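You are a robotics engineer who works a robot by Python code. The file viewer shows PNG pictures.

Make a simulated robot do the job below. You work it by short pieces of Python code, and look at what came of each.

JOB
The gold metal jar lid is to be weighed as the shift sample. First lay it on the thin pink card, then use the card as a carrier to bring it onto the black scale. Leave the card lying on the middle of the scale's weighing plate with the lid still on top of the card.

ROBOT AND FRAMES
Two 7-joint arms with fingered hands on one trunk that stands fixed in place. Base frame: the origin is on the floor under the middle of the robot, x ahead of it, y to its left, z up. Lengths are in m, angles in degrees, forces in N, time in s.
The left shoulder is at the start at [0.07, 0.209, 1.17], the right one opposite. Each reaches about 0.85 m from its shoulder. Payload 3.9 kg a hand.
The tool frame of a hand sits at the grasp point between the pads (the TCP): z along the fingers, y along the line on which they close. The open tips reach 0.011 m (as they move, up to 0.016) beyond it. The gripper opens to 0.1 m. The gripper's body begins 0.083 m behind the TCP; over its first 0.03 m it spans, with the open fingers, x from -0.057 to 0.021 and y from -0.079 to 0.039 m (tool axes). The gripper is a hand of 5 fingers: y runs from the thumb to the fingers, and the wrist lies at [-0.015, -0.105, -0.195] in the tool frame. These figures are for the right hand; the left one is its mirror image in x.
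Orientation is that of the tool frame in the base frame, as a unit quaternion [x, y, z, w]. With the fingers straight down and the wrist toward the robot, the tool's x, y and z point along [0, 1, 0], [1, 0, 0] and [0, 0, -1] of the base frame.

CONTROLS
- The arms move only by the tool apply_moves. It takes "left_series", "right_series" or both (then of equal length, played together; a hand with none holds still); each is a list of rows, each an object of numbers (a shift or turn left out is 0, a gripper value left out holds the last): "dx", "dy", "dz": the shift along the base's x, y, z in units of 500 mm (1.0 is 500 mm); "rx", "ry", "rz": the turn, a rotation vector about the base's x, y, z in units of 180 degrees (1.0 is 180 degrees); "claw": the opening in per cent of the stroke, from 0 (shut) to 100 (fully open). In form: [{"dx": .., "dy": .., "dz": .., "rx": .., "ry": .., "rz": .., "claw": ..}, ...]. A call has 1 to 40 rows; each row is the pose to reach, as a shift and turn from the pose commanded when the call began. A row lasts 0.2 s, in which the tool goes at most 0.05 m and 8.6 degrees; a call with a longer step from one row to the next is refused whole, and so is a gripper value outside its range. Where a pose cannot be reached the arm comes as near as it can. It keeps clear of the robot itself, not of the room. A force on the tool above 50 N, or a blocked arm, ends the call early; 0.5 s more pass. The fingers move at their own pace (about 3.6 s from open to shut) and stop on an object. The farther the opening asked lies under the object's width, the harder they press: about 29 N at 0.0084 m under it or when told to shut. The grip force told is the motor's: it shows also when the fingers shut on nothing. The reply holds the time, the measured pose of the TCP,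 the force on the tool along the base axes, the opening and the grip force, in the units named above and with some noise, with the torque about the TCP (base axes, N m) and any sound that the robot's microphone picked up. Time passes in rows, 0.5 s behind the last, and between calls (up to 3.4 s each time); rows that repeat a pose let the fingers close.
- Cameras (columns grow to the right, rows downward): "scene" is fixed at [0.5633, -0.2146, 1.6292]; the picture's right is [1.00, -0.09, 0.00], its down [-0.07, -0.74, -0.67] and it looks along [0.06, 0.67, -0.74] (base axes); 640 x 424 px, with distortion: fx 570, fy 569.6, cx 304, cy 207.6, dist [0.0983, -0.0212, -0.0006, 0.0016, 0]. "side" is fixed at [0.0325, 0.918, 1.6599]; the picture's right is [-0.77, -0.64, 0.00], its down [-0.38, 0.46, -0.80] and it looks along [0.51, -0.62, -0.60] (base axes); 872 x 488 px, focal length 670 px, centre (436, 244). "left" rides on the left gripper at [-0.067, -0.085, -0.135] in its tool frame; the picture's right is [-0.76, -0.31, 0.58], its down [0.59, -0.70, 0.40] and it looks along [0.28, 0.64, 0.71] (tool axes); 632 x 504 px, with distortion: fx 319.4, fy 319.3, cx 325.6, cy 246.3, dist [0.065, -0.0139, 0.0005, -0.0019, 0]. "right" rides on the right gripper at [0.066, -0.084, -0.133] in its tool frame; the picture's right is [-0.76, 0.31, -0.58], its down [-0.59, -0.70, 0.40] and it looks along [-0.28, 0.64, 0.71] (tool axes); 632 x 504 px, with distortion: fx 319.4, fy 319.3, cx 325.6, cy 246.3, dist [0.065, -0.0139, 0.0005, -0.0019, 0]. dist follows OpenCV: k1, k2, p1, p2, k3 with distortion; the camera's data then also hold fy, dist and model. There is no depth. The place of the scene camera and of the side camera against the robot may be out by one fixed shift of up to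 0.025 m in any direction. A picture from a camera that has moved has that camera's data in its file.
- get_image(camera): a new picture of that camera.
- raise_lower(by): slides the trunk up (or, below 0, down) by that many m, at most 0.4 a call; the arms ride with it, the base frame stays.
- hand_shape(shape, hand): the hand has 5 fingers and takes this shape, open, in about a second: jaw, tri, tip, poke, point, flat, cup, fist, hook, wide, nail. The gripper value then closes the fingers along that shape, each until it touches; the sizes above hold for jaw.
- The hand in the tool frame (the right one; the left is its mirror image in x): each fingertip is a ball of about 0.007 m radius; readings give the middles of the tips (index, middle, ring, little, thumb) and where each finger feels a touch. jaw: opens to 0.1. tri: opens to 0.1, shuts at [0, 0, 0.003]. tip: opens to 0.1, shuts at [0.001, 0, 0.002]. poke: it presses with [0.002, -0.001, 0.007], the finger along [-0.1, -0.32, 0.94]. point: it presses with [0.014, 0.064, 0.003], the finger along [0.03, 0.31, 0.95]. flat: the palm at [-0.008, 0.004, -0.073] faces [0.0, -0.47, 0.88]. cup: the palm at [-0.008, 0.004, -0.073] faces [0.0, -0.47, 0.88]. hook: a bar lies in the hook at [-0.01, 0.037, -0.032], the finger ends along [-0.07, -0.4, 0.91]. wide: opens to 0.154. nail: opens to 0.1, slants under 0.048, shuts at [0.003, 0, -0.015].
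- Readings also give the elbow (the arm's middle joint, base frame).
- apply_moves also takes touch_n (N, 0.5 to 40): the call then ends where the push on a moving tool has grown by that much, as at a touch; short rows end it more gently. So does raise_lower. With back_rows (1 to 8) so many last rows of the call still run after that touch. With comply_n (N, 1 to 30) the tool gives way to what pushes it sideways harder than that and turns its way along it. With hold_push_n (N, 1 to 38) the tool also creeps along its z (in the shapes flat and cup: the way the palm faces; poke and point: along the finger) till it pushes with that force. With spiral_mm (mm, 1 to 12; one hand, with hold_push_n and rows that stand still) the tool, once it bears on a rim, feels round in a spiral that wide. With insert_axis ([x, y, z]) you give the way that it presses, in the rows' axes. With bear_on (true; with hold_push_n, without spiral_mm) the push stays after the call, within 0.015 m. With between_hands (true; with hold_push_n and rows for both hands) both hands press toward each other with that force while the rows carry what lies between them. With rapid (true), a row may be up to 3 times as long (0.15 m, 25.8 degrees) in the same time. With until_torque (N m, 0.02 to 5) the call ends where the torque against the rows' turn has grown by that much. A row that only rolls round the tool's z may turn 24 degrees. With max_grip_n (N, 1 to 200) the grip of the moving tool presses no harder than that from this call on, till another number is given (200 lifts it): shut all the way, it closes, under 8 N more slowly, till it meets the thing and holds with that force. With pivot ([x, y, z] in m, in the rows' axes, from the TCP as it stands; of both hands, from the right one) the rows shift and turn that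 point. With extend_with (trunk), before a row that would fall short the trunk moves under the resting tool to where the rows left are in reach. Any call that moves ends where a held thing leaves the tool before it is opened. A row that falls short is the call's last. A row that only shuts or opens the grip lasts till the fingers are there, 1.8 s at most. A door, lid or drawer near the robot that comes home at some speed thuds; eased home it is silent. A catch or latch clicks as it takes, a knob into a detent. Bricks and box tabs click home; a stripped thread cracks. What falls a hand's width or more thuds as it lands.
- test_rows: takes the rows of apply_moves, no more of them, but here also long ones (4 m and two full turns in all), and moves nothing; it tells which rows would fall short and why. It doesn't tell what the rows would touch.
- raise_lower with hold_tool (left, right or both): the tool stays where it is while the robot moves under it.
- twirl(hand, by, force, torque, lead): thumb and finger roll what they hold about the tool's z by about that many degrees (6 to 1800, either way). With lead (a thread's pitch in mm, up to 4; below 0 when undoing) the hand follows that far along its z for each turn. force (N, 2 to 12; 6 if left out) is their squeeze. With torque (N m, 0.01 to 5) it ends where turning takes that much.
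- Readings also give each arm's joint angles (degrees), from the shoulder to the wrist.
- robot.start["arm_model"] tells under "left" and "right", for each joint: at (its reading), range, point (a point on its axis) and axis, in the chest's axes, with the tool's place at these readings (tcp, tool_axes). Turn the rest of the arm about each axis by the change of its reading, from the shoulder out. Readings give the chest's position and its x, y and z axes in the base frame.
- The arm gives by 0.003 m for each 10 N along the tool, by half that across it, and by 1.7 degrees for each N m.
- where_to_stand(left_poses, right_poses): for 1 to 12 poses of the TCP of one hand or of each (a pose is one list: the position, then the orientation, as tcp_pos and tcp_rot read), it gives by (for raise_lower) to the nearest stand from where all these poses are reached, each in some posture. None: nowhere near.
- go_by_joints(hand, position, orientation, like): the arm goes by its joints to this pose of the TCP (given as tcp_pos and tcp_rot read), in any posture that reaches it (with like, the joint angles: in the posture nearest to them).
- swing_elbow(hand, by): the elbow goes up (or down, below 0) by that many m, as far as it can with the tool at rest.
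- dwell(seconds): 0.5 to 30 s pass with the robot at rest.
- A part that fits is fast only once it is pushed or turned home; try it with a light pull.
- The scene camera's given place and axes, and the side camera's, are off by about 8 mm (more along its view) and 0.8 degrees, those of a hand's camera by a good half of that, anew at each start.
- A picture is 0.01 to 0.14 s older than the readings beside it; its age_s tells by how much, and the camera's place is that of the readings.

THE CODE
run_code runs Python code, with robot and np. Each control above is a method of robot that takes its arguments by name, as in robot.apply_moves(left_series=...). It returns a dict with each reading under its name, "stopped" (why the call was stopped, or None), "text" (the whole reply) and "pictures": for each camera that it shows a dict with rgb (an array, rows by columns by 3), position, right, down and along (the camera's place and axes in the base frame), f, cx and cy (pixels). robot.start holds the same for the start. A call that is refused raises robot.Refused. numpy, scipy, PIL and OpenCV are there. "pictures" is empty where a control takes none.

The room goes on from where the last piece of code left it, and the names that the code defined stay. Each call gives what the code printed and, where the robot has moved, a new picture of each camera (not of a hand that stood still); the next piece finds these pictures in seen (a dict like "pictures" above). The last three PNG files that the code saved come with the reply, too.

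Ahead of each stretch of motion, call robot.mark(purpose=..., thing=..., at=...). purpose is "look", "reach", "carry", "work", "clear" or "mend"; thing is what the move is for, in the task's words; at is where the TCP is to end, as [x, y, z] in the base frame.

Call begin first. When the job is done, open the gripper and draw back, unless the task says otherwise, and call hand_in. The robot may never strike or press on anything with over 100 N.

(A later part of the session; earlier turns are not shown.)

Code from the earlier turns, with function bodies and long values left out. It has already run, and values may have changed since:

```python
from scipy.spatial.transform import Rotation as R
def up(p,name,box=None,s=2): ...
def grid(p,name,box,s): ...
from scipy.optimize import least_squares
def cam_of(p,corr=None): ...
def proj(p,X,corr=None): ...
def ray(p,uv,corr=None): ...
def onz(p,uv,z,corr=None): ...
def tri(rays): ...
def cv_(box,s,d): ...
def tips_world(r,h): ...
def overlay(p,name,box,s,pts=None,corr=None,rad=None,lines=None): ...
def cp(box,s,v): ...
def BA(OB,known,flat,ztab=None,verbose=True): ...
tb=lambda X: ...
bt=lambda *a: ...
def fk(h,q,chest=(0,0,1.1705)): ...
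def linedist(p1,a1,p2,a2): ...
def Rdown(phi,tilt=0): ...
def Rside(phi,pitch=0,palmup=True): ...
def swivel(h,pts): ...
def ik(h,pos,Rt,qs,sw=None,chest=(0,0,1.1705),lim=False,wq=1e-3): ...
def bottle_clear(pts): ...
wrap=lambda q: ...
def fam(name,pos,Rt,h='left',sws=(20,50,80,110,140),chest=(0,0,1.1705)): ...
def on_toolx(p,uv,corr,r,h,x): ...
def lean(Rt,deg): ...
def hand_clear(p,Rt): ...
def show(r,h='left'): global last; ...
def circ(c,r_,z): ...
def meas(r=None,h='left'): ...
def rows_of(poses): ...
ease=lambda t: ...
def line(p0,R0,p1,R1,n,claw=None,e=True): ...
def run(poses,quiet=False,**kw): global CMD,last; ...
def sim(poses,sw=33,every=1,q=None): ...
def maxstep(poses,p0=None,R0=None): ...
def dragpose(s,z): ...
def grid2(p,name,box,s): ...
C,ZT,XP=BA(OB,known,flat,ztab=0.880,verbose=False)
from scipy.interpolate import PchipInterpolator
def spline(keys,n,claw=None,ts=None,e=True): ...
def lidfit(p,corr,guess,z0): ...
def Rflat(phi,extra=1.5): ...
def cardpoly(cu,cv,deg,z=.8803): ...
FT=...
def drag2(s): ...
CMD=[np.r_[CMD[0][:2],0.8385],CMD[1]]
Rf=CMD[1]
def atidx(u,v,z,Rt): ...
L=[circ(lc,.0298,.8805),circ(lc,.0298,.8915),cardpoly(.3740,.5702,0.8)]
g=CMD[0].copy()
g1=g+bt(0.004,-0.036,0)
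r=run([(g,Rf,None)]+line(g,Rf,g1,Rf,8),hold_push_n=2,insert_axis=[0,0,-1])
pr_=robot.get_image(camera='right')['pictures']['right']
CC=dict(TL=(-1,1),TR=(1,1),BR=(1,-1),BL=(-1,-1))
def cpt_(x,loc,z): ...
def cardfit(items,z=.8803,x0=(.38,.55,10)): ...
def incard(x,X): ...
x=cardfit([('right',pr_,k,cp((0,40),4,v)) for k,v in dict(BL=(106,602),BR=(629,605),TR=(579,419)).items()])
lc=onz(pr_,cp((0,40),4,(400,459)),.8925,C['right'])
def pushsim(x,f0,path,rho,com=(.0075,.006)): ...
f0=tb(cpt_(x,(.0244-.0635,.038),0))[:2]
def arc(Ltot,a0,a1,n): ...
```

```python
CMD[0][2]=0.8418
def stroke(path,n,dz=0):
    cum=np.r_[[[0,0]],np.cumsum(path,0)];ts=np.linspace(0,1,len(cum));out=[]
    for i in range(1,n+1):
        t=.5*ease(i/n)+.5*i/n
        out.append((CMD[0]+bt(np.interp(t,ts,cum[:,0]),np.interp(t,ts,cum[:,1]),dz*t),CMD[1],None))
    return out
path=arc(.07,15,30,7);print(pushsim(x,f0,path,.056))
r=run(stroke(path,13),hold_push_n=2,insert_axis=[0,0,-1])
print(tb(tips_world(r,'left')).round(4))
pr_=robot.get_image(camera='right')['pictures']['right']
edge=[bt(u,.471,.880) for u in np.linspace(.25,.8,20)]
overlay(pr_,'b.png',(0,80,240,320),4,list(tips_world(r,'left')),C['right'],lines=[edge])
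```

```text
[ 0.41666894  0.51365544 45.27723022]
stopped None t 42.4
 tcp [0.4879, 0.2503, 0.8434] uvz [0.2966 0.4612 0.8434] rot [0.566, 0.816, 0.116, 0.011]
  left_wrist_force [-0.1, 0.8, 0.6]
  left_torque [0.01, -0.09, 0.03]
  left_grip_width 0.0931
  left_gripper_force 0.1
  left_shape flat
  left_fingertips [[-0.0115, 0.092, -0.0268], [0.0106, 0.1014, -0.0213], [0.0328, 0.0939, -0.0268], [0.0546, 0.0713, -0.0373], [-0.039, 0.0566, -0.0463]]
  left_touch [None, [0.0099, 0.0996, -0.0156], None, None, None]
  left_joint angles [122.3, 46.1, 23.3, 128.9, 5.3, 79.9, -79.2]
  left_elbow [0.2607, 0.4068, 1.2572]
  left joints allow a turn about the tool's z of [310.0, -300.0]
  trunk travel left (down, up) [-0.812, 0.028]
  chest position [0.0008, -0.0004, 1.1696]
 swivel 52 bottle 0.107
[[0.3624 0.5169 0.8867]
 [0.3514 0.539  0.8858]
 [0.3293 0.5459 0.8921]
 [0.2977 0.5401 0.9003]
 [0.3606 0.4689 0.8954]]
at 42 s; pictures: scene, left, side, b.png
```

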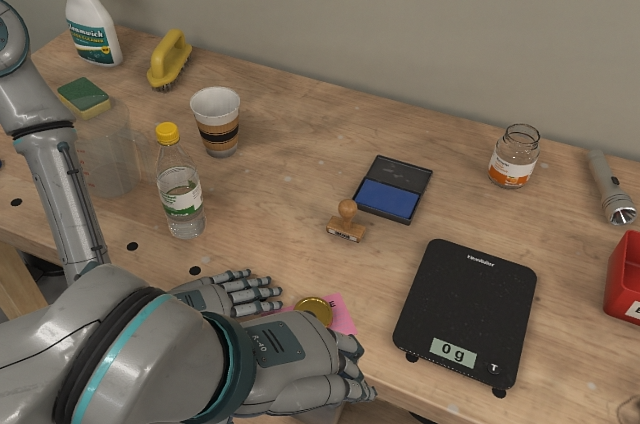

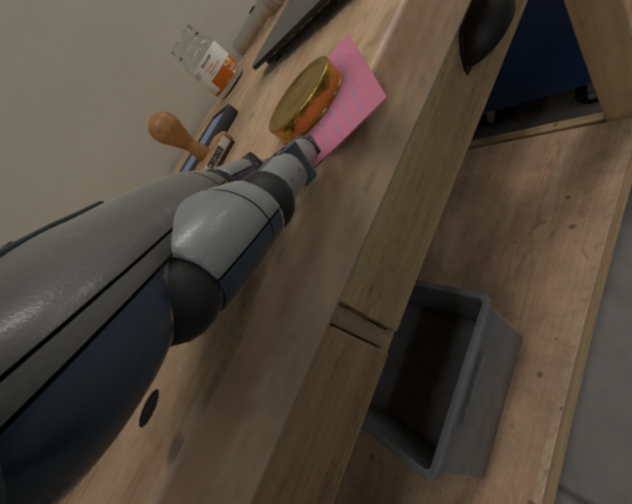

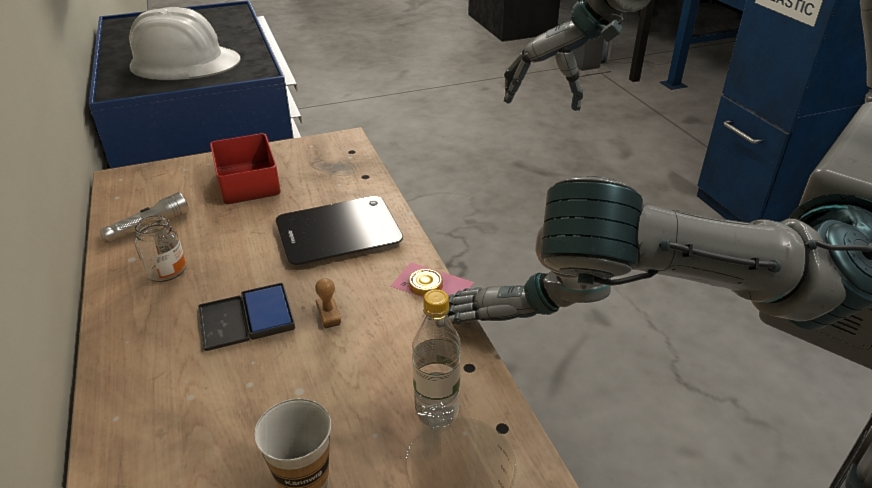

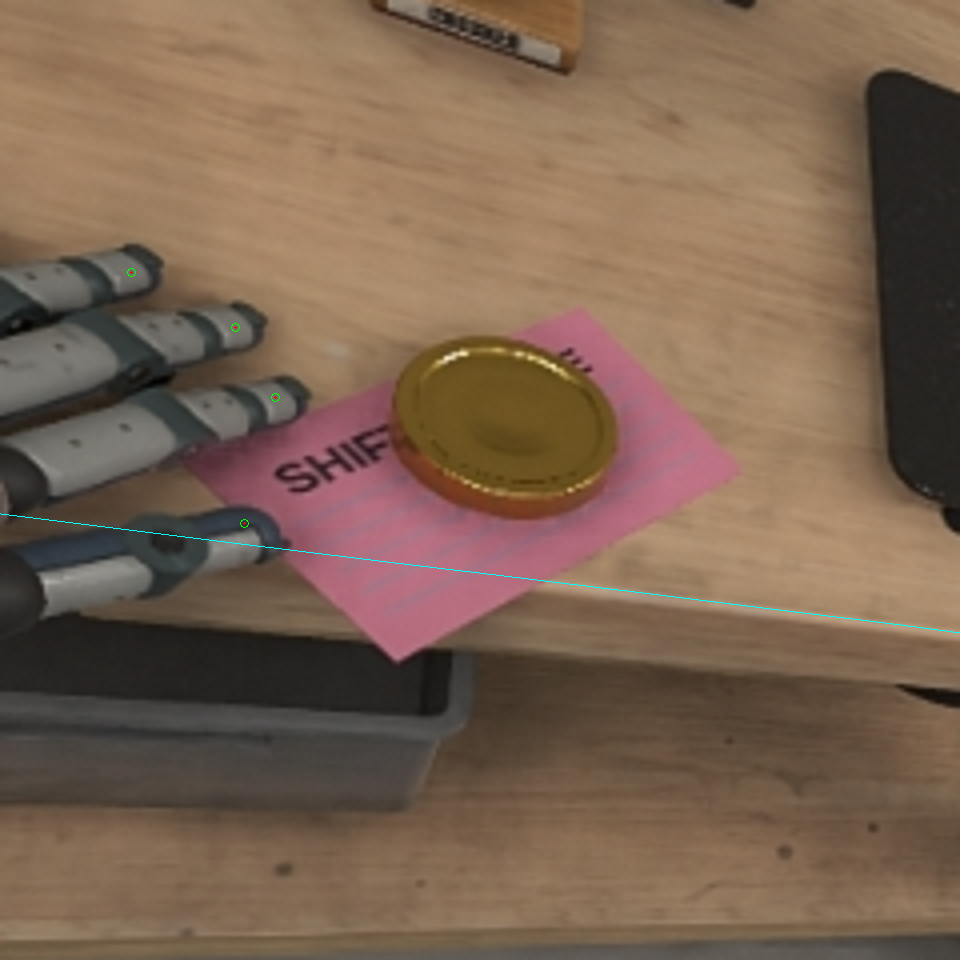

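```python
P11=dict(seen);R11=r
x=cardfit([('right',pr_,k,cp((0,80),4,v)) for k,v in dict(BL=(397,663),BR=(743,471),TR=(582,307),TL=(184,461)).items()],x0=(.41,.51,45))
lc=onz(pr_,cp((0,80),4,(507,416)),.8925,C['right'])
print('lid',tb(lc),incard(x,lc),'tips',[incard(x,w) for w in tips_world(r,'left')])
f0=tb(cpt_(x,(.0265-.0635,.038),0))[:2]
for Lt,a0,a1 in[(.02,10,10),(.025,15,15),(.03,10,20),(.035,15,25),(.04,20,30)]:
  for rho in(.05,.056):
    path=arc(Lt,a0,a1,10);y=pushsim(x,f0,path,rho)
    print(Lt,a0,a1,y.round(4),'finger',(f0+np.sum(path,0)).round(3),'lid v',tb(cpt_(y,(.007,.007),0))[1].round(3),'pinch',tb(cpt_(y,(-.0485,0),0)).round(3),'TL,BL v',[tb(cpt_(y,(-.0635,s*.038),0))[1].round(3) for s in(1,-1)])
e2=[bt(u,.466,.876) for u in np.linspace(.2,.8,30)]
overlay(P11['side'],'c.png',(370,230,500,340),8,None,C['side'],lines=[cardpoly(*x),edge,e2])
overlay(P11['left'],'a.png',(230,0,480,250),4,None,C['left'],lines=[cardpoly(*x),edge,e2,[bt(u,.466,.84) for u in np.linspace(.2,.8,30)]])
```

```text
card [ 0.4174  0.51   43.1699] res [ 0.4 -0.6  0.2  0.2  0.1  0.3 -0.6  0.2]
lid [0.41708192 0.52188202 0.8925    ] [71.4 46.8] tips [array([28.2, 80.6]), array([ 35.2, 104.2]), array([ 23.8, 124.4]), array([ -3.2, 141.8]), array([-6. , 46.8])]
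0.02 10 10 [ 0.4203  0.5008 54.545 ] finger [0.368 0.493] lid v 0.511 pinch [0.392 0.461 0.   ] TL,BL v [np.float64(0.471), np.float64(0.427)]
0.02 10 10 [ 0.4204  0.4998 53.3753] finger [0.368 0.493] lid v 0.51 pinch [0.391 0.461 0.   ] TL,BL v [np.float64(0.471), np.float64(0.426)]
0.025 15 15 [ 0.4228  0.499  57.3965] finger [0.371 0.488] lid v 0.509 pinch [0.397 0.458 0.   ] TL,BL v [np.float64(0.466), np.float64(0.425)]
0.025 15 15 [ 0.423   0.4976 55.9271] finger [0.371 0.488] lid v 0.507 pinch [0.396 0.457 0.   ] TL,BL v [np.float64(0.466), np.float64(0.424)]
0.03 10 20 [ 0.4235  0.4968 60.2754] finger [0.372 0.483] lid v 0.506 pinch [0.399 0.455 0.   ] TL,BL v [np.float64(0.46), np.float64(0.423)]
0.03 10 20 [ 0.4239  0.4952 58.5095] finger [0.372 0.483] lid v 0.505 pinch [0.399 0.454 0.   ] TL,BL v [np.float64(0.461), np.float64(0.421)]
0.035 15 25 [ 0.427   0.4954 63.0979] finger [0.376 0.48 ] lid v 0.505 pinch [0.405 0.452 0.   ] TL,BL v [np.float64(0.456), np.float64(0.422)]
0.035 15 25 [ 0.4275  0.4935 61.0236] finger [0.376 0.48 ] lid v 0.503 pinch [0.404 0.451 0.   ] TL,BL v [np.float64(0.456), np.float64(0.42)]
0.04 20 30 [ 0.4311  0.4944 65.8153] finger [0.381 0.476] lid v 0.504 pinch [0.411 0.45  0.   ] TL,BL v [np.float64(0.452), np.float64(0.421)]
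0.04 20 30 [ 0.4318  0.4923 63.4322] finger [0.381 0.476] lid v 0.502 pinch [0.41  0.449 0.   ] TL,BL v [np.float64(0.453), np.float64(0.419)]
at 42 s; pictures: c.png, a.png
```

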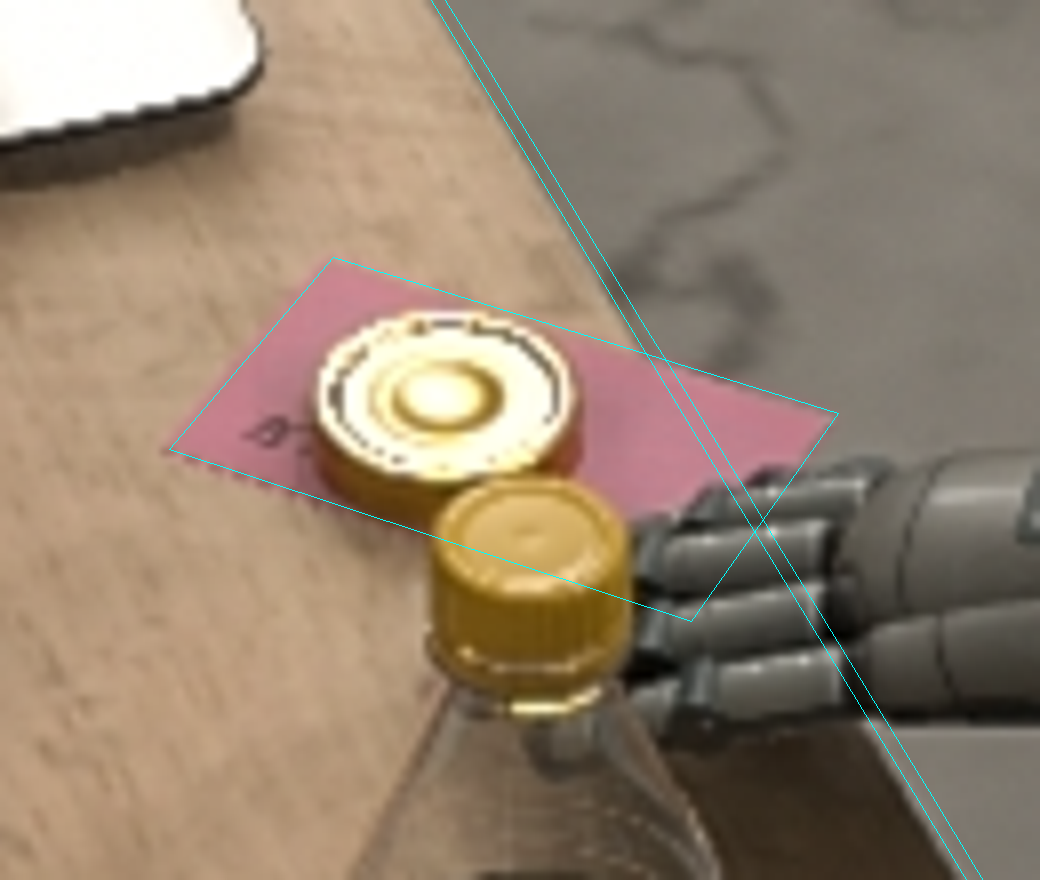

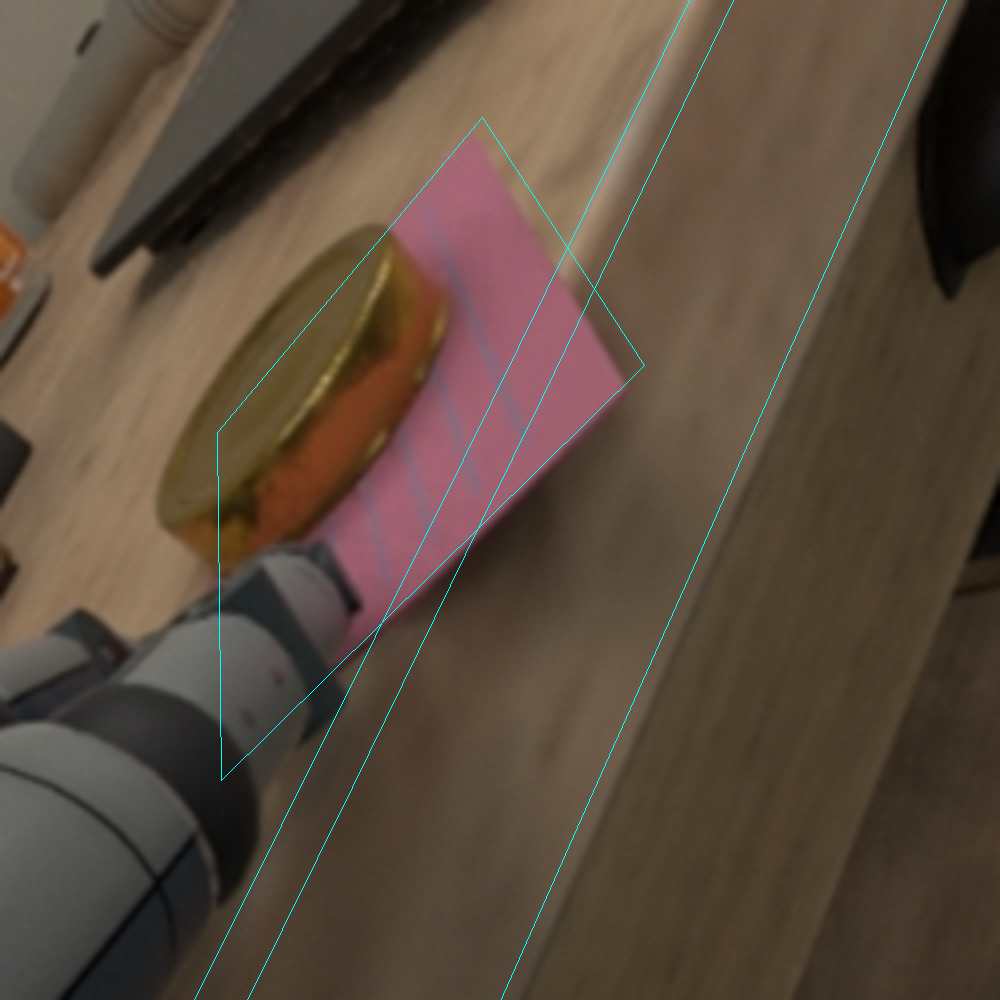

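```python
CMD[0][2]=0.8425
r=run(stroke(arc(.030,10,20,5),7,dz=-0.0005),hold_push_n=2.3,insert_axis=[0,0,-1])
print(tb(tips_world(r,'left')).round(4))
pr_=robot.get_image(camera='right')['pictures']['right']
overlay(pr_,'b.png',(0,80,240,320),4,list(tips_world(r,'left')),C['right'],lines=[edge])
```

```text
stopped None t 44.3
 tcp [0.4783, 0.2218, 0.8419] uvz [0.3026 0.4318 0.8419] rot [0.566, 0.816, 0.116, 0.012]
  left_wrist_force [1.0, 0.8, 1.2]
  left_torque [0.04, -0.2, 0.04]
  left_grip_width 0.0931
  left_gripper_force 0.2
  left_shape flat
  left_fingertips [[-0.0115, 0.092, -0.0268], [0.0106, 0.1022, -0.0219], [0.0328, 0.0939, -0.0268], [0.0546, 0.0713, -0.0373], [-0.039, 0.0566, -0.0463]]
  left_touch [[-0.0144, 0.0911, -0.0224], [0.0098, 0.1009, -0.0173], None, None, None]
  left_joint angles [119.9, 40.9, 26.7, 129.8, 6.4, 84.4, -77.1]
  left_elbow [0.2767, 0.386, 1.2604]
  left joints allow a turn about the tool's z of [320.0, -300.0]
  trunk travel left (down, up) [-0.812, 0.028]
  chest position [0.0008, -0.0003, 1.1696]
 swivel 51 bottle 0.115
[[0.3683 0.4875 0.8854]
 [0.3578 0.51   0.8851]
 [0.3352 0.5164 0.8907]
 [0.3036 0.5106 0.8988]
 [0.3665 0.4394 0.8941]]
at 44 s; pictures: scene, left, side, b.png
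```

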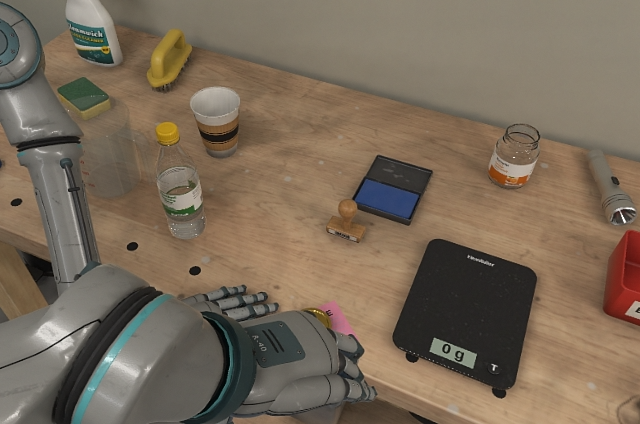

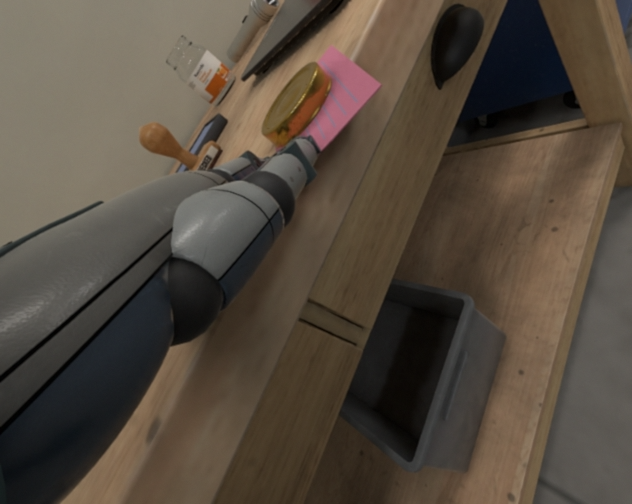

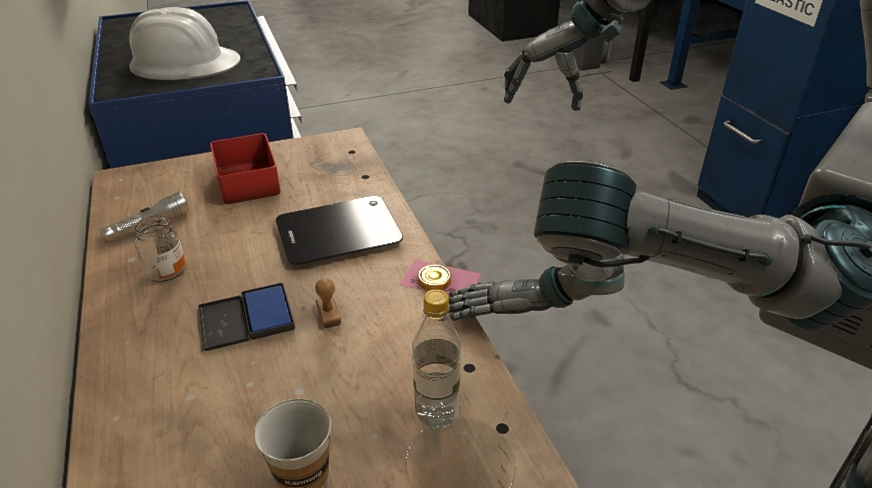

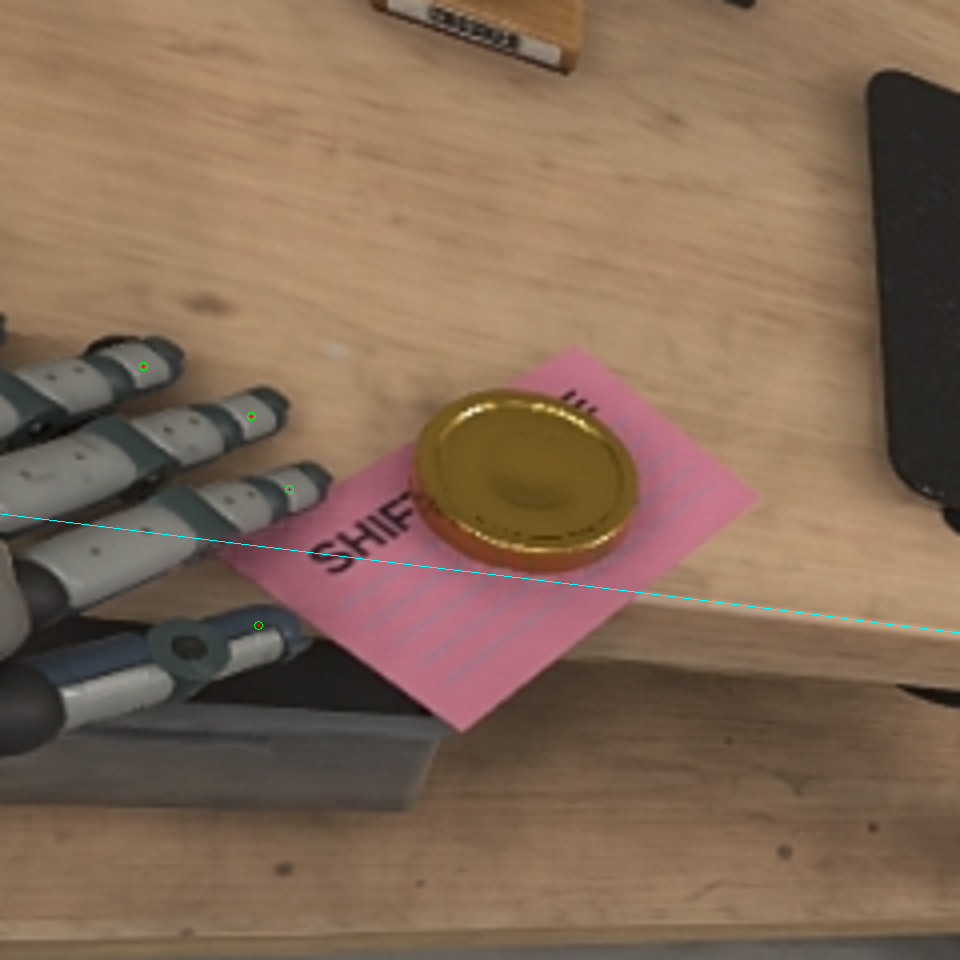

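```python
P12=dict(seen);R12=r;pr12=pr_
x=cardfit([('right',pr_,k,cp((0,80),4,v)) for k,v in dict(BL=(463,733),BR=(761,496),TR=(576,345),TL=(214,552)).items()],x0=(.41,.51,45))
lc=onz(pr_,cp((0,80),4,(528,471)),.8920,C['right'])
print('lid',tb(lc),incard(x,lc),'tips',[incard(x,w) for w in tips_world(r,'left')])
for loc in[(15,38),(15,30),(16,25),(17,22)]: print(loc,tb(cpt_(x,(loc[0]/1000-.0635,loc[1]/1000-.038),0)).round(4))
L=[cardpoly(*x),edge,circ(lc,.0298,.8805),circ(lc,.0298,.892)]
overlay(P12['side'],'c.png',(370,230,500,340),8,None,C['side'],lines=L)
overlay(pr_,'b.png',(40,140,220,280),6,None,C['right'],lines=L)
overlay(P12['left'],'a.png',(230,0,480,250),4,None,C['left'],lines=L)
```

```text
card [ 0.4248  0.4914 50.2699] res [-0.2 -0.6 -0.5  0.4 -0.1  0.1  0.4  0.3]
lid [0.42353754 0.50315538 0.892     ] [71.7 46.5] tips [array([24.4, 78.9]), array([ 35. , 101.4]), array([ 25.5, 122.9]), array([  0.8, 143.5]), array([-13.8,  49.6])]
(15, 38) [0.3938 0.4541 0.    ]
(15, 30) [0.4   0.449 0.   ]
(16, 25) [0.4044 0.4466 0.    ]
(17, 22) [0.4074 0.4454 0.    ]
at 44 s; pictures: c.png, b.png, a.png
```

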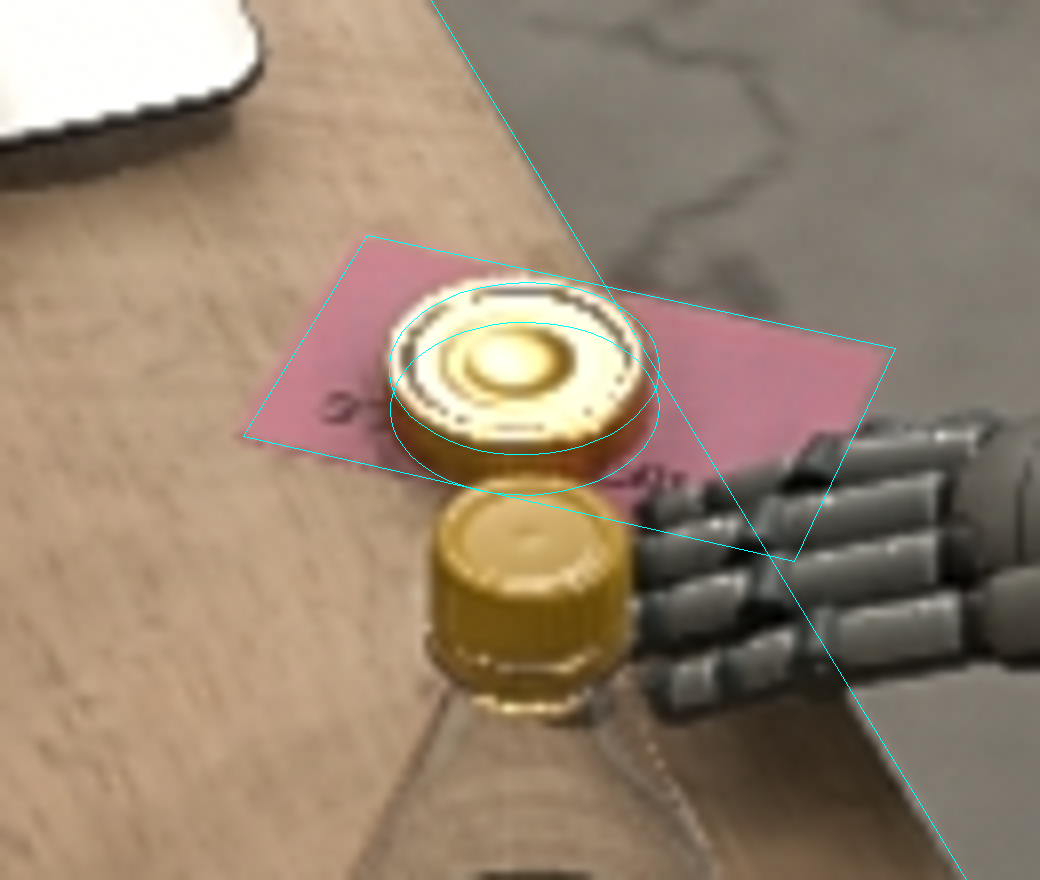

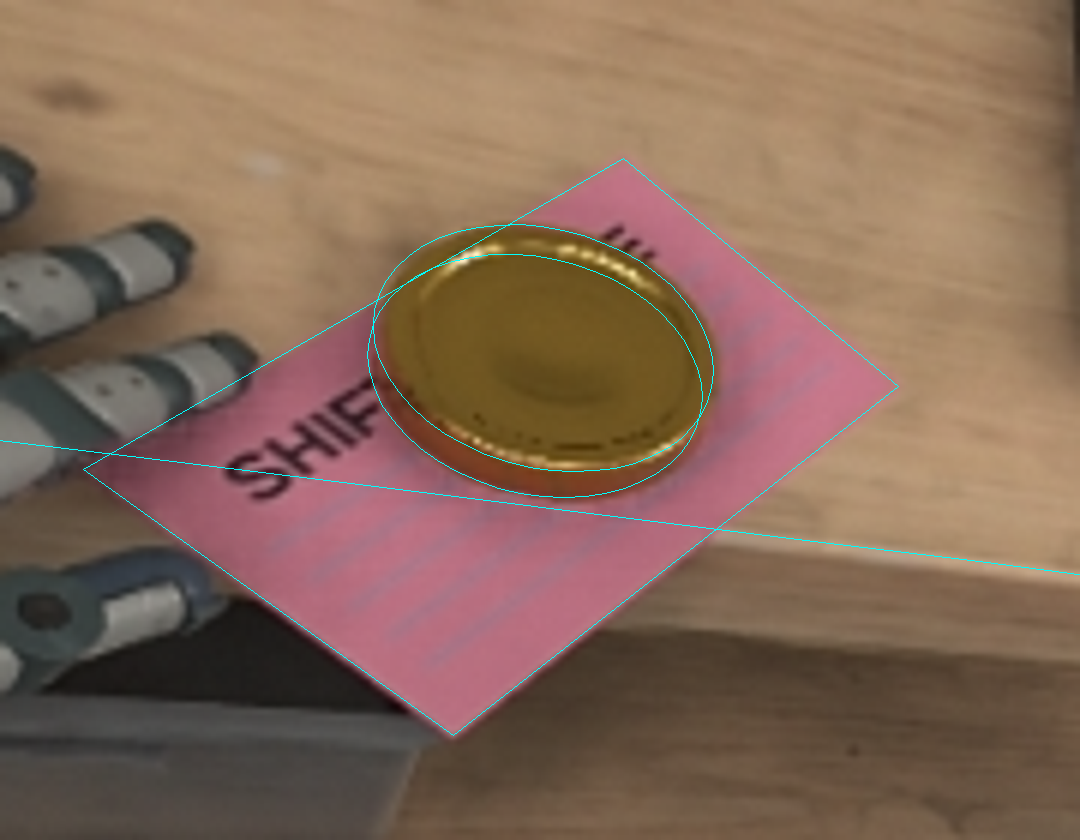

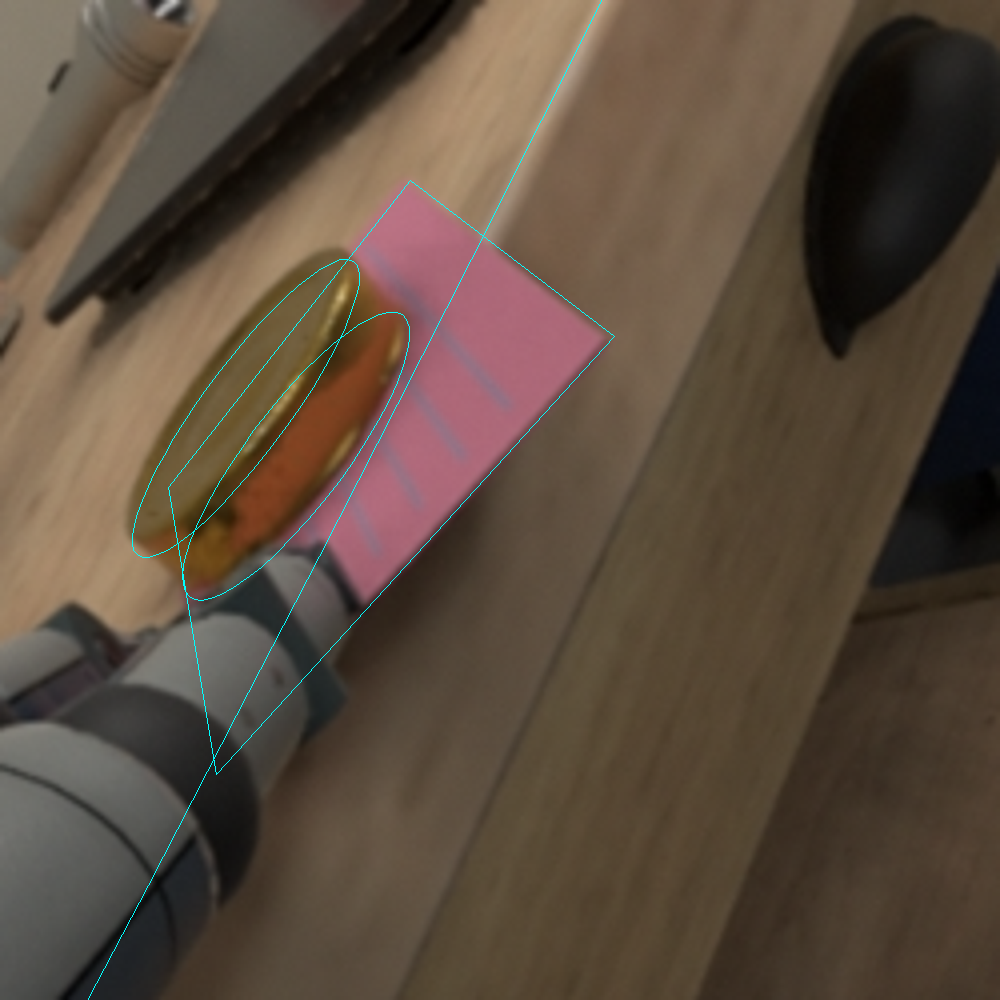

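```python
XC=x.copy()
CMD[0][2]=0.8412
PIN=cpt_(XC,(.016-.0635,.027-.038),.8803);PHI=39.0
RP=Rside(PHI,0)
WR=np.array([.015,-.105,-.195]);A7=np.array([0,.602,.799]);A7/=np.linalg.norm(A7)
def rollpath(p0,R0,p1,R1,n,sign,lift,lag=0.08,wfrac=0.6,claw=None):
    a0,a1=R0@A7,R1@A7
    ax=np.cross(a0,a1);sw=ax/np.linalg.norm(ax)*np.arccos(a0@a1)
    Rm=R.from_rotvec(sw).as_matrix()@R0
    rv=R.from_matrix(Rm.T@R1).as_rotvec();ang_=rv@A7
    if np.sign(ang_)!=sign: ang_+=sign*2*np.pi
    w0,w1=p0+R0@WR,p1+R1@WR;out=[]
    def trap(t,a=.15):
        t=np.clip(t,0,1);v=1/(1-a)
        return v*t*t/(2*a) if t<a else (1-v*(1-t)**2/(2*a) if t>1-a else v*(t-a/2))
    for i in range(1,n+1):
        t=i/n;s=trap((t-lag)/(1-lag));sw_=ease(np.clip((t-0.04)/wfrac,0,1))
        Rt=R.from_rotvec(sw*sw_).as_matrix()@R0@R.from_rotvec(A7*ang_*s).as_matrix()
        out.append((w0+(w1-w0)*sw_+lift(t)-Rt@WR,Rt,claw))
    print('roll',np.degrees(ang_));return out
STG=PIN-RP[:,2]*0.06
lf=PchipInterpolator([0,.12,.35,.7,1],[bt(0,0,0),bt(-.018,.0,.025),bt(-.025,-.015,.03),bt(-.005,-.008,.01),bt(0,0,0)])
def card_dist(W,x,z=.8803):
    c=incard(x,W)/1000;dx=max(-c[0],c[0]-.127,0);dy=max(-c[1],c[1]-.076,0);return np.sqrt(dx*dx+dy*dy+(W[2]-z)**2)
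def tab_dist(W):
    t=tb(W);return np.hypot(max(.4715-t[1],0),max(t[2]-.88,0))
for sign in(1,-1):
    poses=rollpath(*CMD,STG,RP,33,sign,lf)
    print(maxstep(poses));sim(poses,51,8)
    print([ (int(1000*min(card_dist(p+Rt@f,XC) for f in FT)),int(1000*min(tab_dist(p+Rt@f) for f in FT))) for p,Rt,_ in poses[::2]])
    print(robot.test_rows(left_series=rows_of(poses))['text'])
```

```text
roll 163.5456496056465
(np.float64(0.010110794485853319), np.float64(6.390847479307286))
0 [0.298 0.433 0.85 ] [122.  42.  25. 132.   7.  84. -77.] err 0.0 bot 0.12 0.136
8 [0.291 0.401 0.865] [ 121.   33.   32.  133.   12.   95. -104.] err 0.0 bot 0.149 0.177
16 [0.329 0.369 0.867] [ 111.   15.   43.  118.   21.  104. -157.] err 0.0 bot 0.184 0.221
24 [0.359 0.382 0.876] [ 107.   12.   43.  111.   22.  104. -209.] err 0.0 bot 0.185 0.23
32 [0.381 0.392 0.88 ] [ 106.   12.   43.  109.   22.  103. -245.] err 0.0 bot 0.18 0.263
[(14, 12), (28, 25), (27, 27), (21, 26), (18, 27), (12, 43), (16, 60), (25, 78), (46, 95), (59, 107), (71, 114), (80, 119), (89, 118), (97, 116), (103, 110), (107, 104), (107, 100)]
left hand would fall short: row 25, 26, 27, 28, 29, 30, 31, 32, 33 (row 25: the arm would meet the robot's body; short by 0.006 m and 9.0 degrees; another posture of the arm reaches the last pose; with extend_with the robot looks for a place from which the rows are in reach)
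left fingertips at the last pose, as now bent (base frame): [[0.498, 0.141, 0.788], [0.516, 0.126, 0.778], [0.526, 0.106, 0.786], [0.531, 0.082, 0.808], [0.466, 0.151, 0.824]]
roll -196.4543503943535
(np.float64(0.0129039912146106), np.float64(7.657183335366667))
0 [0.298 0.433 0.85 ] [122.  42.  25. 132.   7.  84. -77.] err 0.0 bot 0.12 0.136
8 [0.324 0.39  0.872] [120.  33.  32. 133.  12.  95. -47.] err 0.0 bot 0.149 0.159
16 [0.398 0.354 0.883] [111.  15.  43. 118.  21. 104.  11.] err 0.0 bot 0.184 0.253
24 [0.404 0.376 0.889] [107.  12.  43. 111.  22. 104.  71.] err 0.0 bot 0.185 0.264
32 [0.381 0.392 0.88 ] [106.  12.  43. 109.  22. 103. 115.] err 0.0 bot 0.18 0.263
[(14, 12), (28, 25), (33, 29), (36, 31), (38, 26), (38, 18), (35, 20), (37, 29), (40, 43), (49, 52), (61, 60), (71, 68), (80, 77), (92, 86), (103, 95), (109, 100), (107, 100)]
left hand would fall short: row 29, 30, 31, 32, 33 (row 29: the arm would meet the robot's body; short by 0.001 m and 68.0 degrees; another posture of the arm reaches the last pose; with extend_with the robot looks for a place from which the rows are in reach)
left fingertips at the last pose, as now bent (base frame): [[0.498, 0.141, 0.788], [0.516, 0.126, 0.778], [0.526, 0.106, 0.786], [0.531, 0.082, 0.808], [0.466, 0.151, 0.824]]
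at 44 s; pictures: scene, side
```

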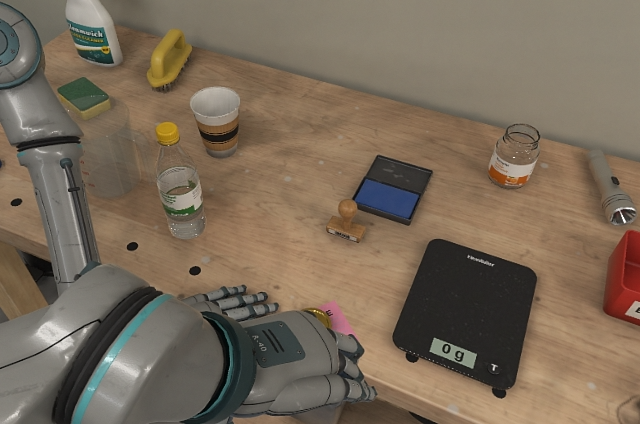

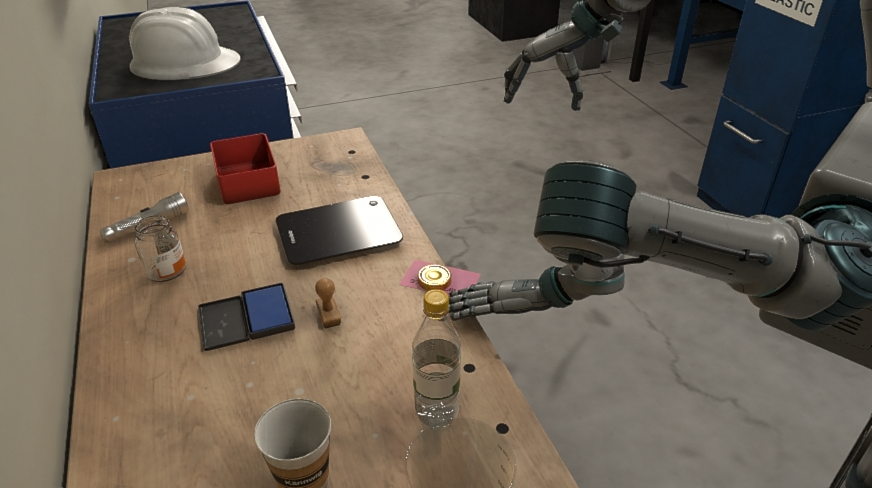

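```python
def T(poses): return robot.test_rows(left_series=rows_of(poses))['text'].split('\n')[0]
for ph in(32,26,20,12):
    Rp=Rside(ph,0);stg=PIN-Rp[:,2]*0.06
    poses=rollpath(*CMD,stg,Rp,33,-1,lf)+[(PIN,Rp,None)]
    print(ph,T(poses));q=sim(poses[::3],51,100)
```

```text
roll -192.0258193770351
32 left hand would fall short: row 30, 31, 32, 33, 34 (row 30: the arm would meet the robot's body; short by 0.001 m and 55.0 degrees; another posture of the arm reaches the last pose; with extend_with the robot looks for a place from which the rows are in reach)
0 [0.298 0.433 0.85 ] [122.  42.  25. 132.   7.  84. -77.] err 0.0 bot 0.12 0.136
11 [0.403 0.448 0.88 ] [106.  21.  40. 109.  16.  91. 111.] err 0.0 bot 0.146 0.226
roll -188.24278393773997
26 left hand would fall short: row 30, 31, 32, 33, 34 (row 30: the arm would meet the robot's body; short by 0.001 m and 49.0 degrees; another posture of the arm reaches the last pose; with extend_with the robot looks for a place from which the rows are in reach)
0 [0.298 0.433 0.85 ] [122.  42.  25. 132.   7.  84. -77.] err 0.0 bot 0.12 0.136
11 [0.403 0.448 0.88 ] [108.  24.  38. 112.  12.  88. 111.] err 0.0 bot 0.138 0.21
roll -184.45838868176713
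20 left hand would fall short: row 31, 32, 33, 34 (row 31: the arm would meet the robot's body; short by 0.0 m and 38.0 degrees; another posture of the arm reaches the last pose; with extend_with the robot looks for a place from which the rows are in reach)
0 [0.298 0.433 0.85 ] [122.  42.  25. 132.   7.  84. -77.] err 0.0 bot 0.12 0.136
11 [0.403 0.448 0.88 ] [109.  28.  37. 115.   7.  83. 110.] err 0.0 bot 0.128 0.194
roll -179.38873604032264
12 every row is in reach
0 [0.298 0.433 0.85 ] [122.  42.  25. 132.   7.  84. -77.] err 0.0 bot 0.12 0.136
11 [0.403 0.448 0.88 ] [110.  32.  34. 118.   1.  76. 110.] err 0.0 bot 0.115 0.174
at 44 s; pictures: scene, side
```

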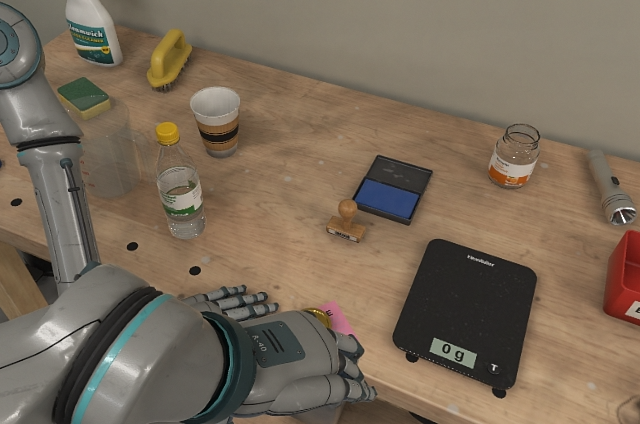

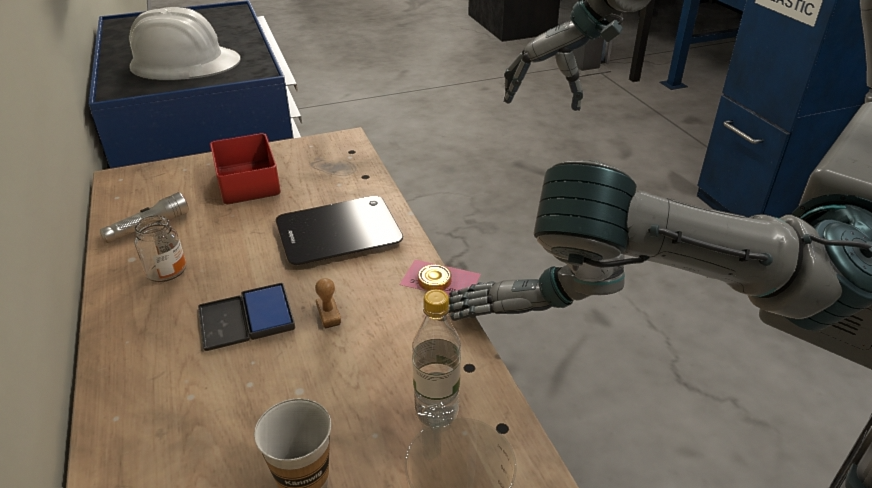

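```python
def cam_fore(q):
    p,Rt,pts,_=fk('left',q);c=p+Rt@[-.067,-.085,-.135];a,b=pts[4],pts[5];t=np.clip((c-a)@(b-a)/((b-a)@(b-a)),0,1);return np.linalg.norm(c-a-(b-a)*t)
for ph,row in[(39,29),(32,30),(20,31),(12,33)]:
    Rp=Rside(ph,0);stg=PIN-Rp[:,2]*0.06
    poses=rollpath(*CMD,stg,Rp,33,-1,lf);q=np.array(last['left_joint angles']);ds=[]
    for p,Rt,_ in poses:
        q,e=ik('left',p,Rt,q,51);ds.append(round(cam_fore(q),3))
    print(ph,ds[20:])
PHI=36.;RP=Rside(PHI,0);STG=PIN-RP[:,2]*0.06
LO=CMD[0]+bt(-.028,-.03,.04)
qa,e=ik('left',LO,CMD[1],np.array(last['left_joint angles']),51)
for sw in(15,22):
    qb,e=ik('left',STG,RP,np.array([125,8,20,115,34,65,135.]),sw);qp,_=ik('left',PIN,RP,qb,sw)
    print(sw,qb.round(0),e,round(cam_fore(qb),3),qp.round(0),round(cam_fore(qp),3))
    for t in np.linspace(0,1,9):
        q=qa+(qb-qa)*t;p,Rt,pts,_=fk('left',q)
        print('  ',tb(p).round(3),int(1000*min(card_dist(p+Rt@f,XC) for f in FT)),int(1000*min(tab_dist(p+Rt@f) for f in FT)),round(cam_fore(q),3),round(bottle_clear(pts),3),pts[3].round(2))
```

```text
roll -196.4543503943535
39 [np.float64(0.077), np.float64(0.073), np.float64(0.069), np.float64(0.067), np.float64(0.066), np.float64(0.067), np.float64(0.07), np.float64(0.074), np.float64(0.078), np.float64(0.082), np.float64(0.085), np.float64(0.086), np.float64(0.087)]
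roll -192.0258193770351
32 [np.float64(0.079), np.float64(0.075), np.float64(0.072), np.float64(0.07), np.float64(0.069), np.float64(0.07), np.float64(0.072), np.float64(0.076), np.float64(0.08), np.float64(0.083), np.float64(0.086), np.float64(0.087), np.float64(0.088)]
roll -184.45838868176713
20 [np.float64(0.084), np.float64(0.081), np.float64(0.078), np.float64(0.076), np.float64(0.075), np.float64(0.076), np.float64(0.077), np.float64(0.08), np.float64(0.083), np.float64(0.086), np.float64(0.088), np.float64(0.089), np.float64(0.09)]
roll -179.38873604032264
12 [np.float64(0.089), np.float64(0.086), np.float64(0.084), np.float64(0.082), np.float64(0.081), np.float64(0.081), np.float64(0.082), np.float64(0.084), np.float64(0.086), np.float64(0.088), np.float64(0.09), np.float64(0.091), np.float64(0.091)]
15 [123. -13.  24. 112.  50.  71. 141.] 1.1663971947382886e-05 0.103 [121.  -7.  20. 106.  47.  66. 137.] 0.103
   [0.275 0.402 0.881] 46 44 0.104 0.152 [0.26 0.39 1.29]
   [0.298 0.403 0.878] 49 35 0.104 0.16 [0.28 0.36 1.3 ]
   [0.322 0.406 0.878] 56 15 0.104 0.172 [0.29 0.33 1.31]
   [0.343 0.411 0.882] 60 0 0.104 0.188 [0.31 0.3  1.31]
   [0.36  0.416 0.888] 60 0 0.1 0.207 [0.31 0.27 1.32]
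   [0.372 0.419 0.893] 59 0 0.093 0.229 [0.32 0.23 1.32]
   [0.378 0.417 0.895] 62 26 0.091 0.254 [0.32 0.2  1.31]
   [0.38  0.409 0.891] 81 60 0.097 0.278 [0.32 0.16 1.31]
   [0.379 0.393 0.88 ] 108 98 0.103 0.302 [0.32 0.13 1.3 ]
22 [121.  -8.  27. 112.  45.  77. 137.] 1.134795474326907e-05 0.102 [119.  -2.  23. 106.  42.  72. 132.] 0.102
   [0.275 0.402 0.881] 46 44 0.104 0.152 [0.26 0.39 1.29]
   [0.299 0.404 0.878] 50 37 0.104 0.158 [0.28 0.36 1.3 ]
   [0.323 0.407 0.88 ] 57 16 0.104 0.167 [0.29 0.34 1.31]
   [0.344 0.412 0.884] 61 0 0.104 0.18 [0.3  0.31 1.31]
   [0.361 0.417 0.89 ] 60 0 0.099 0.197 [0.31 0.28 1.31]
   [0.373 0.419 0.895] 58 0 0.091 0.216 [0.32 0.25 1.31]
   [0.379 0.417 0.896] 62 26 0.088 0.237 [0.33 0.22 1.3 ]
   [0.38  0.409 0.891] 81 60 0.094 0.261 [0.33 0.19 1.3 ]
   [0.379 0.393 0.88 ] 108 98 0.102 0.285 [0.33 0.16 1.29]
at 44 s; pictures: none, as the robot has not moved
```

```python
def trap(t,a=.15):
    t=np.clip(t,0,1);v=1/(1-a)
    return v*t*t/(2*a) if t<a else (1-v*(1-t)**2/(2*a) if t>1-a else v*(t-a/2))
def roll2(ph_mid,ph_end,n=34):
    Re=Rside(ph_end,0);stg=PIN-Re[:,2]*0.055
    Rm=Rside(ph_mid,0)
    base=rollpath(*CMD,stg,Rm,n,-1,lf);out=[]
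    for i,(p,Rt,c) in enumerate(base):
        t=(i+1)/n;s=ease(np.clip((t-.75)/.25,0,1))
        out.append((p,R.from_rotvec([0,0,np.radians(ph_end-ph_mid)*s]).as_matrix()@Rt,c))
    return out,Re
for pm,pe in[(10,36),(10,28),(10,22),(0,36),(0,28)]:
    poses,Re=roll2(pm,pe)
    print(pm,pe,maxstep(poses),T(poses+[(PIN,Re,None)]))
for pe in(20,28,36):
    poses,Re=roll2(10,10,30);Re=Rside(pe,0)
    print(pe,T(poses+line(poses[-1][0],poses[-1][1],PIN-Re[:,2]*.04,Re,8)+[(PIN,Re,None)]))
```

```text
roll -178.11394971858675
10 36 (np.float64(0.011739345280930256), np.float64(9.971235732689411)) left hand would fall short: row 31, 32, 33, 34, 35 (row 31: the arm would meet the robot's body; short by 0.0 m and 53.0 degrees; another posture of the arm reaches the last pose; with extend_with the robot looks for a place from which the rows are in reach)
roll -178.11394971858675
10 28 (np.float64(0.011219243930119607), np.float64(8.803828786590932)) left hand would fall short: row 32, 33, 34, 35 (row 32: the arm would meet the robot's body; short by 0.001 m and 44.0 degrees; another posture of the arm reaches the last pose; with extend_with the robot looks for a place from which the rows are in reach)
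roll -178.11394971858675
10 22 (np.float64(0.010816634616138063), np.float64(8.042638856982611)) left hand would fall short: row 32, 33, 34, 35 (row 32: the arm would meet the robot's body; short by 0.0 m and 39.0 degrees; another posture of the arm reaches the last pose; with extend_with the robot looks for a place from which the rows are in reach)
roll -171.67186098658655
0 36 (np.float64(0.011479233602144224), np.float64(11.378697738259707)) left hand would fall short: row 31, 32, 33, 34, 35 (row 31: the arm would meet the robot's body; short by 0.0 m and 52.0 degrees; another posture of the arm reaches the last pose; with extend_with the robot looks for a place from which the rows are in reach)
roll -171.67186098658655
0 28 (np.float64(0.010967303703191865), np.float64(10.077270649026758)) left hand would fall short: row 32, 33, 34, 35 (row 32: the arm would meet the robot's body; short by 0.001 m and 44.0 degrees; another posture of the arm reaches the last pose; with extend_with the robot looks for a place from which the rows are in reach)
roll -178.11394971858675
20 left hand would fall short: row 33, 34, 35, 36, 37, 38, 39 (row 33: the arm would meet the robot's body; short by 0.0 m and 26.0 degrees; another posture of the arm reaches the last pose; with extend_with the robot looks for a place from which the rows are in reach)
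roll -178.11394971858675
28 left hand would fall short: row 33, 34, 35, 36, 37, 38, 39 (row 33: the arm would meet the robot's body; short by 0.001 m and 29.0 degrees; another posture of the arm reaches the last pose; with extend_with the robot looks for a place from which the rows are in reach)
roll -178.11394971858675
36 left hand would fall short: row 32, 33, 34, 35, 36, 37, 38, 39 (row 32: the arm would meet the robot's body; short by 0.001 m and 27.0 degrees; another posture of the arm reaches the last pose; with extend_with the robot looks for a place from which the rows are in reach)
at 44 s; pictures: scene, side
```

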